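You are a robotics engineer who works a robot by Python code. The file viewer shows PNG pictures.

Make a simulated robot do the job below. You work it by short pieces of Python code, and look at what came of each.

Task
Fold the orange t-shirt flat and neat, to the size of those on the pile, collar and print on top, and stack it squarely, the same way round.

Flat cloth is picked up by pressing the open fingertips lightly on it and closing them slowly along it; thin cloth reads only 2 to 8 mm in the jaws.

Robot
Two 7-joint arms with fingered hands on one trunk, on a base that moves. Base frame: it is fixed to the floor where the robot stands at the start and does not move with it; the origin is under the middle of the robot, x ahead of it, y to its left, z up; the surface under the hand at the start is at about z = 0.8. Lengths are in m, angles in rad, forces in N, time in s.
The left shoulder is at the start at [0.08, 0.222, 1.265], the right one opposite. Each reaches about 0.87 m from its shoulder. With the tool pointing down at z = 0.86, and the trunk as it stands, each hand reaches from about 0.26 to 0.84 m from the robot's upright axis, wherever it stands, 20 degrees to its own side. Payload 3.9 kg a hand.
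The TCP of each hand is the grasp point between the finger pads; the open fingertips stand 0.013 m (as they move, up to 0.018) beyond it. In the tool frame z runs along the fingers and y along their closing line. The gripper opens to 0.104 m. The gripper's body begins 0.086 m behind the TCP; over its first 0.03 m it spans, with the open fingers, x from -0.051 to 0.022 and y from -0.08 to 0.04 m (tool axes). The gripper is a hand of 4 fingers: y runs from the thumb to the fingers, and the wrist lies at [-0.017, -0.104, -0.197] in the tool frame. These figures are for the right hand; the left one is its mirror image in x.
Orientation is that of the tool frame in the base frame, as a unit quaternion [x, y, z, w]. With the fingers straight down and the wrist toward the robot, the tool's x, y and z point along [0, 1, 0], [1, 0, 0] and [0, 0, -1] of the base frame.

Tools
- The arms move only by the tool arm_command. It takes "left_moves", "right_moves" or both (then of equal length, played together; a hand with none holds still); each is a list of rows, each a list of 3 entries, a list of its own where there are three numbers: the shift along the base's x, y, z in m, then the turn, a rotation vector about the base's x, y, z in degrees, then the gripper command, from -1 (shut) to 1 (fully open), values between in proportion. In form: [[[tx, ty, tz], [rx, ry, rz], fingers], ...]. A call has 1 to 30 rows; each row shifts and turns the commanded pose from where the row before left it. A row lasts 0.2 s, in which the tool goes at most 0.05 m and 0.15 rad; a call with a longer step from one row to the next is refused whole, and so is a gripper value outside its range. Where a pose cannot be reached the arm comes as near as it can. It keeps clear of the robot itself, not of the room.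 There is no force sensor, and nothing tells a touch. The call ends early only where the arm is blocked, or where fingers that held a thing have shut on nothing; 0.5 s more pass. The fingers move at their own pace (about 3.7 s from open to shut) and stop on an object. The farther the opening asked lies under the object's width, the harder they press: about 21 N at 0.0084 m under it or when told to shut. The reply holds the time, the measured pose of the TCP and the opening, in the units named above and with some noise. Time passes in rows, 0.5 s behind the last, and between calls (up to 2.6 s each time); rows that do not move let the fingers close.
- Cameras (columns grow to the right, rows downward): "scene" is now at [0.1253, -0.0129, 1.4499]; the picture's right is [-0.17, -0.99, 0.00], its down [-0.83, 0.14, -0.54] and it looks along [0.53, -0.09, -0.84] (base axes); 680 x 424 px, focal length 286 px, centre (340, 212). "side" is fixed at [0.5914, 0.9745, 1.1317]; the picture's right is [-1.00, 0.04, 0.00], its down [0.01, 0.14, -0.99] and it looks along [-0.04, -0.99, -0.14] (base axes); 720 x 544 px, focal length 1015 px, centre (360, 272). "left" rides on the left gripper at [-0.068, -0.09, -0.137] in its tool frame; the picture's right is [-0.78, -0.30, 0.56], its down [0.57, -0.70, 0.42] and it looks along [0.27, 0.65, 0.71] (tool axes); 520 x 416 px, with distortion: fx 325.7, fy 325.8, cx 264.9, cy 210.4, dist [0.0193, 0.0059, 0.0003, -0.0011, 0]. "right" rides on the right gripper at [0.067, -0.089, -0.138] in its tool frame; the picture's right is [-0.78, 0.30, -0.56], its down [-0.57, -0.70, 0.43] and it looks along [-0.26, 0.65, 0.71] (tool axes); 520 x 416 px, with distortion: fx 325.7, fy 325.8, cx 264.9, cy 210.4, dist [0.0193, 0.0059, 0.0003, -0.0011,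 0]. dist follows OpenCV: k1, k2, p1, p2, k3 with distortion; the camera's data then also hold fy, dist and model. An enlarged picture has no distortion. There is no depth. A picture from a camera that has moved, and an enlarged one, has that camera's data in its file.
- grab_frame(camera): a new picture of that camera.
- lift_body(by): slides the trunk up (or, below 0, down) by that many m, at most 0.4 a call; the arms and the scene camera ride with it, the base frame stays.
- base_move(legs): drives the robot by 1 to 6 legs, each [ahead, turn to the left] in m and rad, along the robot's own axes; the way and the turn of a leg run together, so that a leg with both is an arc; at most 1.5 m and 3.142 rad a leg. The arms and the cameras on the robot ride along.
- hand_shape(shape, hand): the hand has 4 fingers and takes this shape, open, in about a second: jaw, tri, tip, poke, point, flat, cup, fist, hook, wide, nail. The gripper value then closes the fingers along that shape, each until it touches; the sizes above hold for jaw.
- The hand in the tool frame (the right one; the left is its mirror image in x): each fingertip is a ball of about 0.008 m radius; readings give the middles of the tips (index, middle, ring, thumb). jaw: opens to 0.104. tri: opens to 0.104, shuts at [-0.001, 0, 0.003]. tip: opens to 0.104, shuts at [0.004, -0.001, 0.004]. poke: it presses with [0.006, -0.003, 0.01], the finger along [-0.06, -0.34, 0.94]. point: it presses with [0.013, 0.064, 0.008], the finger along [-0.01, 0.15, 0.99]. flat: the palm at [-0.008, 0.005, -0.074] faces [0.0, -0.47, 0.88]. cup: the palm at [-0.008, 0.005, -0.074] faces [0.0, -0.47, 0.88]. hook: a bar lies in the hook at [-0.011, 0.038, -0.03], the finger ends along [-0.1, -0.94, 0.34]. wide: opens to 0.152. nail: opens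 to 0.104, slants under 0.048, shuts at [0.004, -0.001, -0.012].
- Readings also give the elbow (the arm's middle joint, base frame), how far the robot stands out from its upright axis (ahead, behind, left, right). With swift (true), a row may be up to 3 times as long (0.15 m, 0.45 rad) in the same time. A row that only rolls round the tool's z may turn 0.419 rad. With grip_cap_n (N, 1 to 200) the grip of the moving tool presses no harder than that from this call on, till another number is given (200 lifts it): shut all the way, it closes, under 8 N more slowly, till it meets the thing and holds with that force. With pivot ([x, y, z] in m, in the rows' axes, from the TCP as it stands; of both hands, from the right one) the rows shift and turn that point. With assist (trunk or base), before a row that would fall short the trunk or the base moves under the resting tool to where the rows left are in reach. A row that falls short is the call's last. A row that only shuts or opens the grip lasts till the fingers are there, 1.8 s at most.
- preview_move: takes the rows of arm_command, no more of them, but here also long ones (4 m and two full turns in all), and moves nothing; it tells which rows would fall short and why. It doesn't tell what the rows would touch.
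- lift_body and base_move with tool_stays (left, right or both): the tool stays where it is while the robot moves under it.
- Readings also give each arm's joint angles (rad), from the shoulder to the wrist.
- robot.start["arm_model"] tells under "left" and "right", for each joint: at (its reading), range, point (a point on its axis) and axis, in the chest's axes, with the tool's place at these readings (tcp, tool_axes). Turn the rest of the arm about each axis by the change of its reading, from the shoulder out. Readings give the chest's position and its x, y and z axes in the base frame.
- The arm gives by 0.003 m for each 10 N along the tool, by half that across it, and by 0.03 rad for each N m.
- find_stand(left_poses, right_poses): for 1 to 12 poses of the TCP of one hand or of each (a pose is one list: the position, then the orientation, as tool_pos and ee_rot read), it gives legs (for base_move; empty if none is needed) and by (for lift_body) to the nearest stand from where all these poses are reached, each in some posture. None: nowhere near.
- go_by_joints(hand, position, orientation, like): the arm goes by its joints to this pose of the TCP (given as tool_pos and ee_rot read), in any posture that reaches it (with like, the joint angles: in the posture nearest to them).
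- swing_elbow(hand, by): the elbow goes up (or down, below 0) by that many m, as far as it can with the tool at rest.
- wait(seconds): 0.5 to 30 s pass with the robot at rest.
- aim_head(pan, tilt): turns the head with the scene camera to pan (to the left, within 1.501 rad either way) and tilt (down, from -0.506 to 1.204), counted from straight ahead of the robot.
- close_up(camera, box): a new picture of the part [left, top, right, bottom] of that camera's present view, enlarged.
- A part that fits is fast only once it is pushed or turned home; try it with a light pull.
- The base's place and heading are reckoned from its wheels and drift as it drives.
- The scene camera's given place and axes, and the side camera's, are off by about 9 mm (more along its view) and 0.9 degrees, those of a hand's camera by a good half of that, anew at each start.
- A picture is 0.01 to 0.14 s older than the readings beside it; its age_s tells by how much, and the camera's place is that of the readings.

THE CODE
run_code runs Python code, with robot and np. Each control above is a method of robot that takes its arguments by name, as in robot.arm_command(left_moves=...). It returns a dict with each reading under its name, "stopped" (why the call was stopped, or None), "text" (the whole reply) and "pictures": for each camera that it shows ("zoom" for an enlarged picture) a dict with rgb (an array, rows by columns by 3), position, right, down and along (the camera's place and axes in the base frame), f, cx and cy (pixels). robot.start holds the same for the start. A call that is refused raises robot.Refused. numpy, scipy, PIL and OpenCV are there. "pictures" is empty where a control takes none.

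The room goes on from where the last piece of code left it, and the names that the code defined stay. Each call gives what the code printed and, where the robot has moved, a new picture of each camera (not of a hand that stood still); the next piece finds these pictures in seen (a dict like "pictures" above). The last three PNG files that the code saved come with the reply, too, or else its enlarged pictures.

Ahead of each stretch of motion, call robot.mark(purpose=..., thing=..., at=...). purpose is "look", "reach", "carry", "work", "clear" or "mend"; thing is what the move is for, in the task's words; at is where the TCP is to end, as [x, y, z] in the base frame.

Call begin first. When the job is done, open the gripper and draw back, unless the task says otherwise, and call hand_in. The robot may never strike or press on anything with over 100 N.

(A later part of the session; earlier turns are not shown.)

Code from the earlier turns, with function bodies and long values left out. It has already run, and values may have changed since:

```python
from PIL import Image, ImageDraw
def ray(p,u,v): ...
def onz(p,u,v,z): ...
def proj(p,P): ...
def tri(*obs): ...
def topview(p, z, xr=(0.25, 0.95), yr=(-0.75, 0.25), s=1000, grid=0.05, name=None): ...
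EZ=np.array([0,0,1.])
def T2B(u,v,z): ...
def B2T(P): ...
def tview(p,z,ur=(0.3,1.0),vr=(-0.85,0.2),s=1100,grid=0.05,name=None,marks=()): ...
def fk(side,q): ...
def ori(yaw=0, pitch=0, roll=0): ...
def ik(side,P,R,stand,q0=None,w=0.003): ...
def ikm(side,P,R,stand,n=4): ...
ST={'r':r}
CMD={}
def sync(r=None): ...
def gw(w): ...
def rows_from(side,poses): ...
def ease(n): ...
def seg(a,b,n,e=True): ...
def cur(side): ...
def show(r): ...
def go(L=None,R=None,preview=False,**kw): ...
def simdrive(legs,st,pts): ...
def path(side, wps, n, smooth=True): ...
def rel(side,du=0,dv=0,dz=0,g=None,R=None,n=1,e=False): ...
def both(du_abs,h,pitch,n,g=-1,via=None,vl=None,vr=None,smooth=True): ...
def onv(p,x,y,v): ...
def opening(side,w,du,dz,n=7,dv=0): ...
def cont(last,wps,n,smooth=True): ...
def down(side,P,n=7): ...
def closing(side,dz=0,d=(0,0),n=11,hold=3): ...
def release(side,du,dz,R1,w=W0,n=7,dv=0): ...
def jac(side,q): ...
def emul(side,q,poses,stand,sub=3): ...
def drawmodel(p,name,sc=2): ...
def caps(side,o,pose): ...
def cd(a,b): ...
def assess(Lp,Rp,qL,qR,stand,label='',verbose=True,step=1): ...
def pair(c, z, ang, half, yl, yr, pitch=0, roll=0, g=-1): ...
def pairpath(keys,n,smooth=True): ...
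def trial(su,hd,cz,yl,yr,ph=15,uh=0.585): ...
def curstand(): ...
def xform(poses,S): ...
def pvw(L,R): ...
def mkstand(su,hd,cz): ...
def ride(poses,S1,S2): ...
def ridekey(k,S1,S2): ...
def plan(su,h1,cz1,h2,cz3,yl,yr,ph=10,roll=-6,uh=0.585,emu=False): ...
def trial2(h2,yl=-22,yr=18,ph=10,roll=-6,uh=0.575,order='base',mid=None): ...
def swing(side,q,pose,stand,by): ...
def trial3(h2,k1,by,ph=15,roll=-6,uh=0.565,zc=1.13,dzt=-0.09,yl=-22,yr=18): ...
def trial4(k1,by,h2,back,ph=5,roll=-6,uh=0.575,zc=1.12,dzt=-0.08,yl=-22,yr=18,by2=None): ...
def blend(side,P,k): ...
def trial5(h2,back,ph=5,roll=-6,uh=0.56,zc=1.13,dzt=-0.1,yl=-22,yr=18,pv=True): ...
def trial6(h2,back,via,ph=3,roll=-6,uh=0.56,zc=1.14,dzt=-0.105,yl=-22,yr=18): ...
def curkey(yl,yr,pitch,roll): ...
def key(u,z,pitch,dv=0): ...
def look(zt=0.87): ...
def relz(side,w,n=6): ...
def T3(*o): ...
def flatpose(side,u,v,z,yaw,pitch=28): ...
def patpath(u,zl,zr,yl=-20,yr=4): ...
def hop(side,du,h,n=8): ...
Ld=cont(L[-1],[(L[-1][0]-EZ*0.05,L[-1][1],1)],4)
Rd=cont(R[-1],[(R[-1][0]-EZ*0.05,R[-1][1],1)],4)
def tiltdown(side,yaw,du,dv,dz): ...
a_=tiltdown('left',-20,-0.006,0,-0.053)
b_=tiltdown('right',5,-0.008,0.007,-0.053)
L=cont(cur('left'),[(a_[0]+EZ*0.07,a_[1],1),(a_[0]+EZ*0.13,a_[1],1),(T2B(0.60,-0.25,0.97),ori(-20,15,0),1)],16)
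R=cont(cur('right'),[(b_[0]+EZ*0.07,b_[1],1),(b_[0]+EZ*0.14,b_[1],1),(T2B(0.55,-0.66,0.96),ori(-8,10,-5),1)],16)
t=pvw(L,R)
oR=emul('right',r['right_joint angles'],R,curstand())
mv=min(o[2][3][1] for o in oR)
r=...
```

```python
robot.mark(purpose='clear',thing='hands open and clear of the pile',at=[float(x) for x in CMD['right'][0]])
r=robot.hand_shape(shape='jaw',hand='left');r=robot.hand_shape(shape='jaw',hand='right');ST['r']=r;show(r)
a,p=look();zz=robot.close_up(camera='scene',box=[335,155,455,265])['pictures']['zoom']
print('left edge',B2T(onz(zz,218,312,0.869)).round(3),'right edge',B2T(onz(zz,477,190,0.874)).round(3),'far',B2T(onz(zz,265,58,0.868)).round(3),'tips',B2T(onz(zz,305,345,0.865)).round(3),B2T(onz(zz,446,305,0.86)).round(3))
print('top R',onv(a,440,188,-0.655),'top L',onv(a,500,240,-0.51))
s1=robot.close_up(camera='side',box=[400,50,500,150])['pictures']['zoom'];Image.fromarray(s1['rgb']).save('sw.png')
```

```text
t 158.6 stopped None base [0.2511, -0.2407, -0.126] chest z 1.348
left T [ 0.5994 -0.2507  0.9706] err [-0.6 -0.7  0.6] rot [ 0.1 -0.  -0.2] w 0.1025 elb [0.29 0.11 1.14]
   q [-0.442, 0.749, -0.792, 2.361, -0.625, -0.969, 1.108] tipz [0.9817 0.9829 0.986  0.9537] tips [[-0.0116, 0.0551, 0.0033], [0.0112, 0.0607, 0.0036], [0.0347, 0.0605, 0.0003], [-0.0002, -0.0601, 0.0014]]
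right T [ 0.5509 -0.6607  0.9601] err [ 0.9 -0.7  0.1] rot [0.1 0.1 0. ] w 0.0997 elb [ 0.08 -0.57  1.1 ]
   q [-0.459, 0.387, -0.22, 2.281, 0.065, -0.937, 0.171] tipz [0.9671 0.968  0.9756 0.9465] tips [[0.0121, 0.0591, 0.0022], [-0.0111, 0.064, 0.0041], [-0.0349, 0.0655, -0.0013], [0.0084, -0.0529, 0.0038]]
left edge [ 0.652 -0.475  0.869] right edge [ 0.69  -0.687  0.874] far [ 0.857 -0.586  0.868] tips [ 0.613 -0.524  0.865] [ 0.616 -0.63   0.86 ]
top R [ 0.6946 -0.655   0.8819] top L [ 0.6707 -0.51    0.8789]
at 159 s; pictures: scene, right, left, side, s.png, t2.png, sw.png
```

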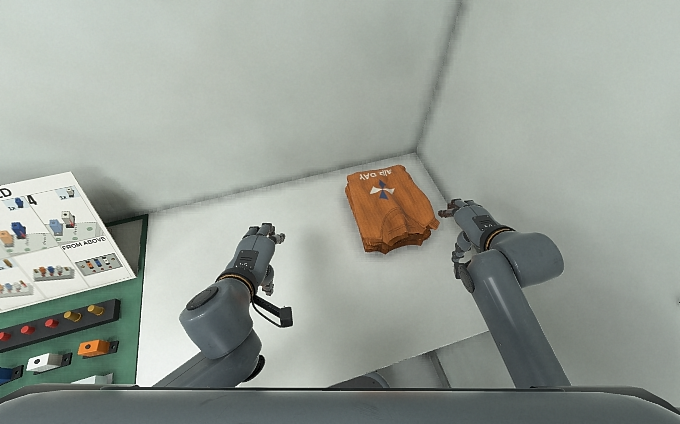

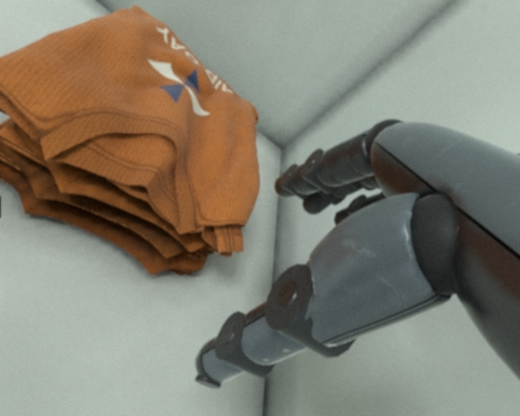

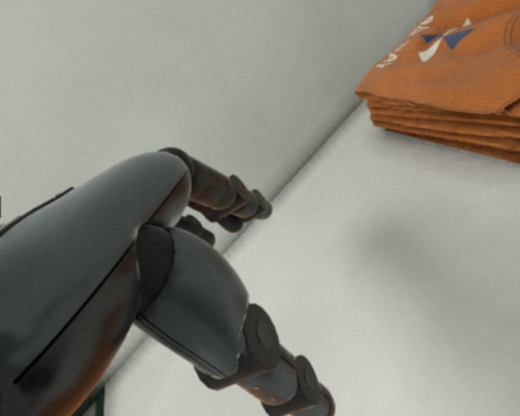

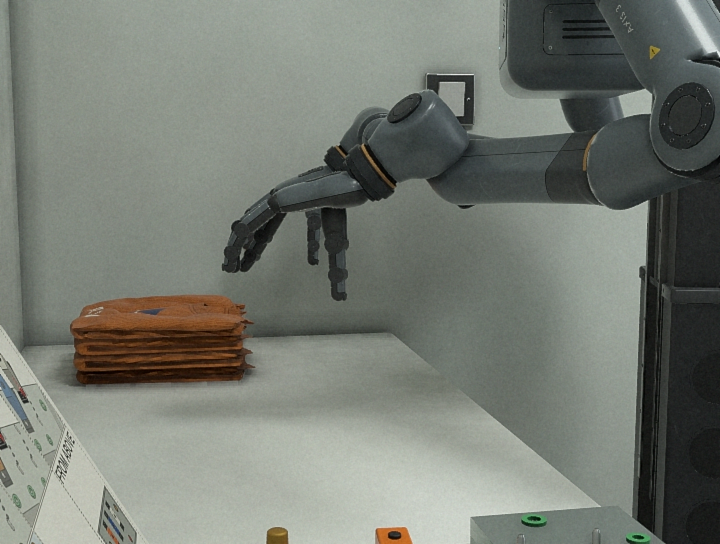

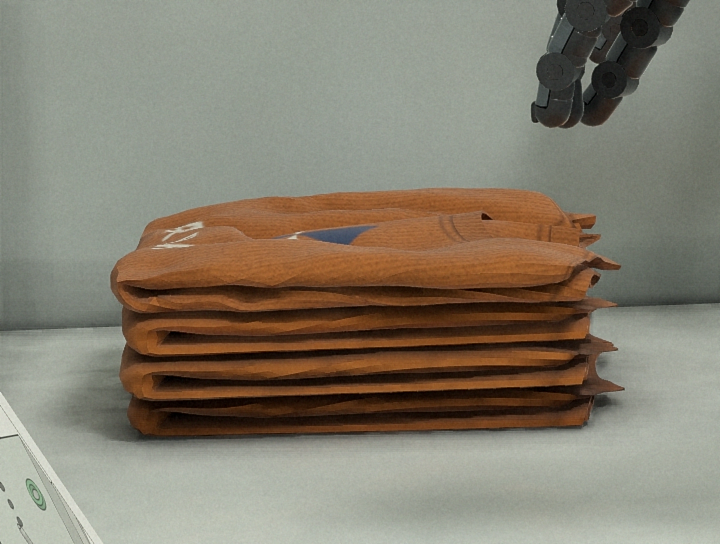

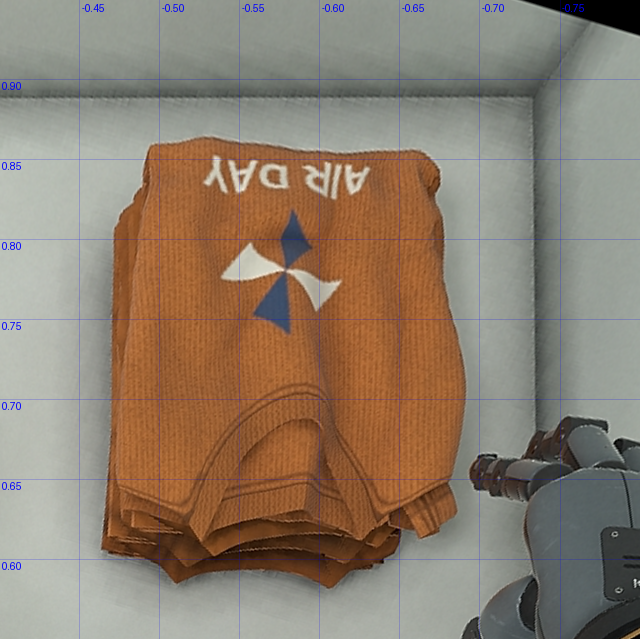

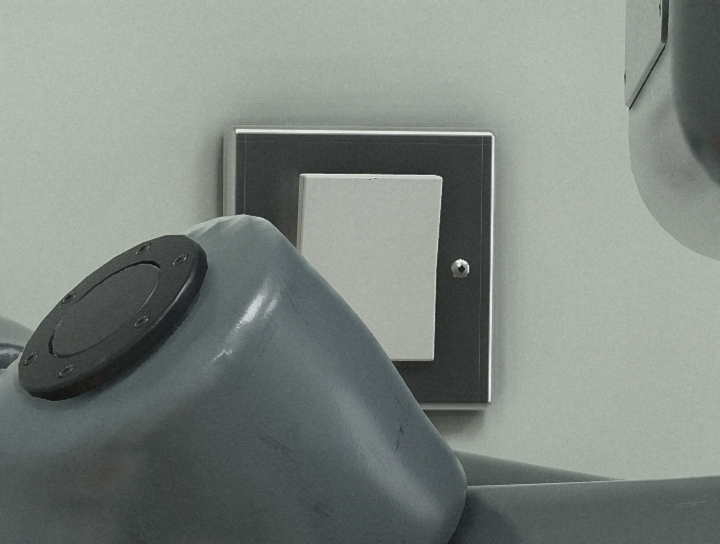

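Request:
hand_in()

```text
Handed in.
```

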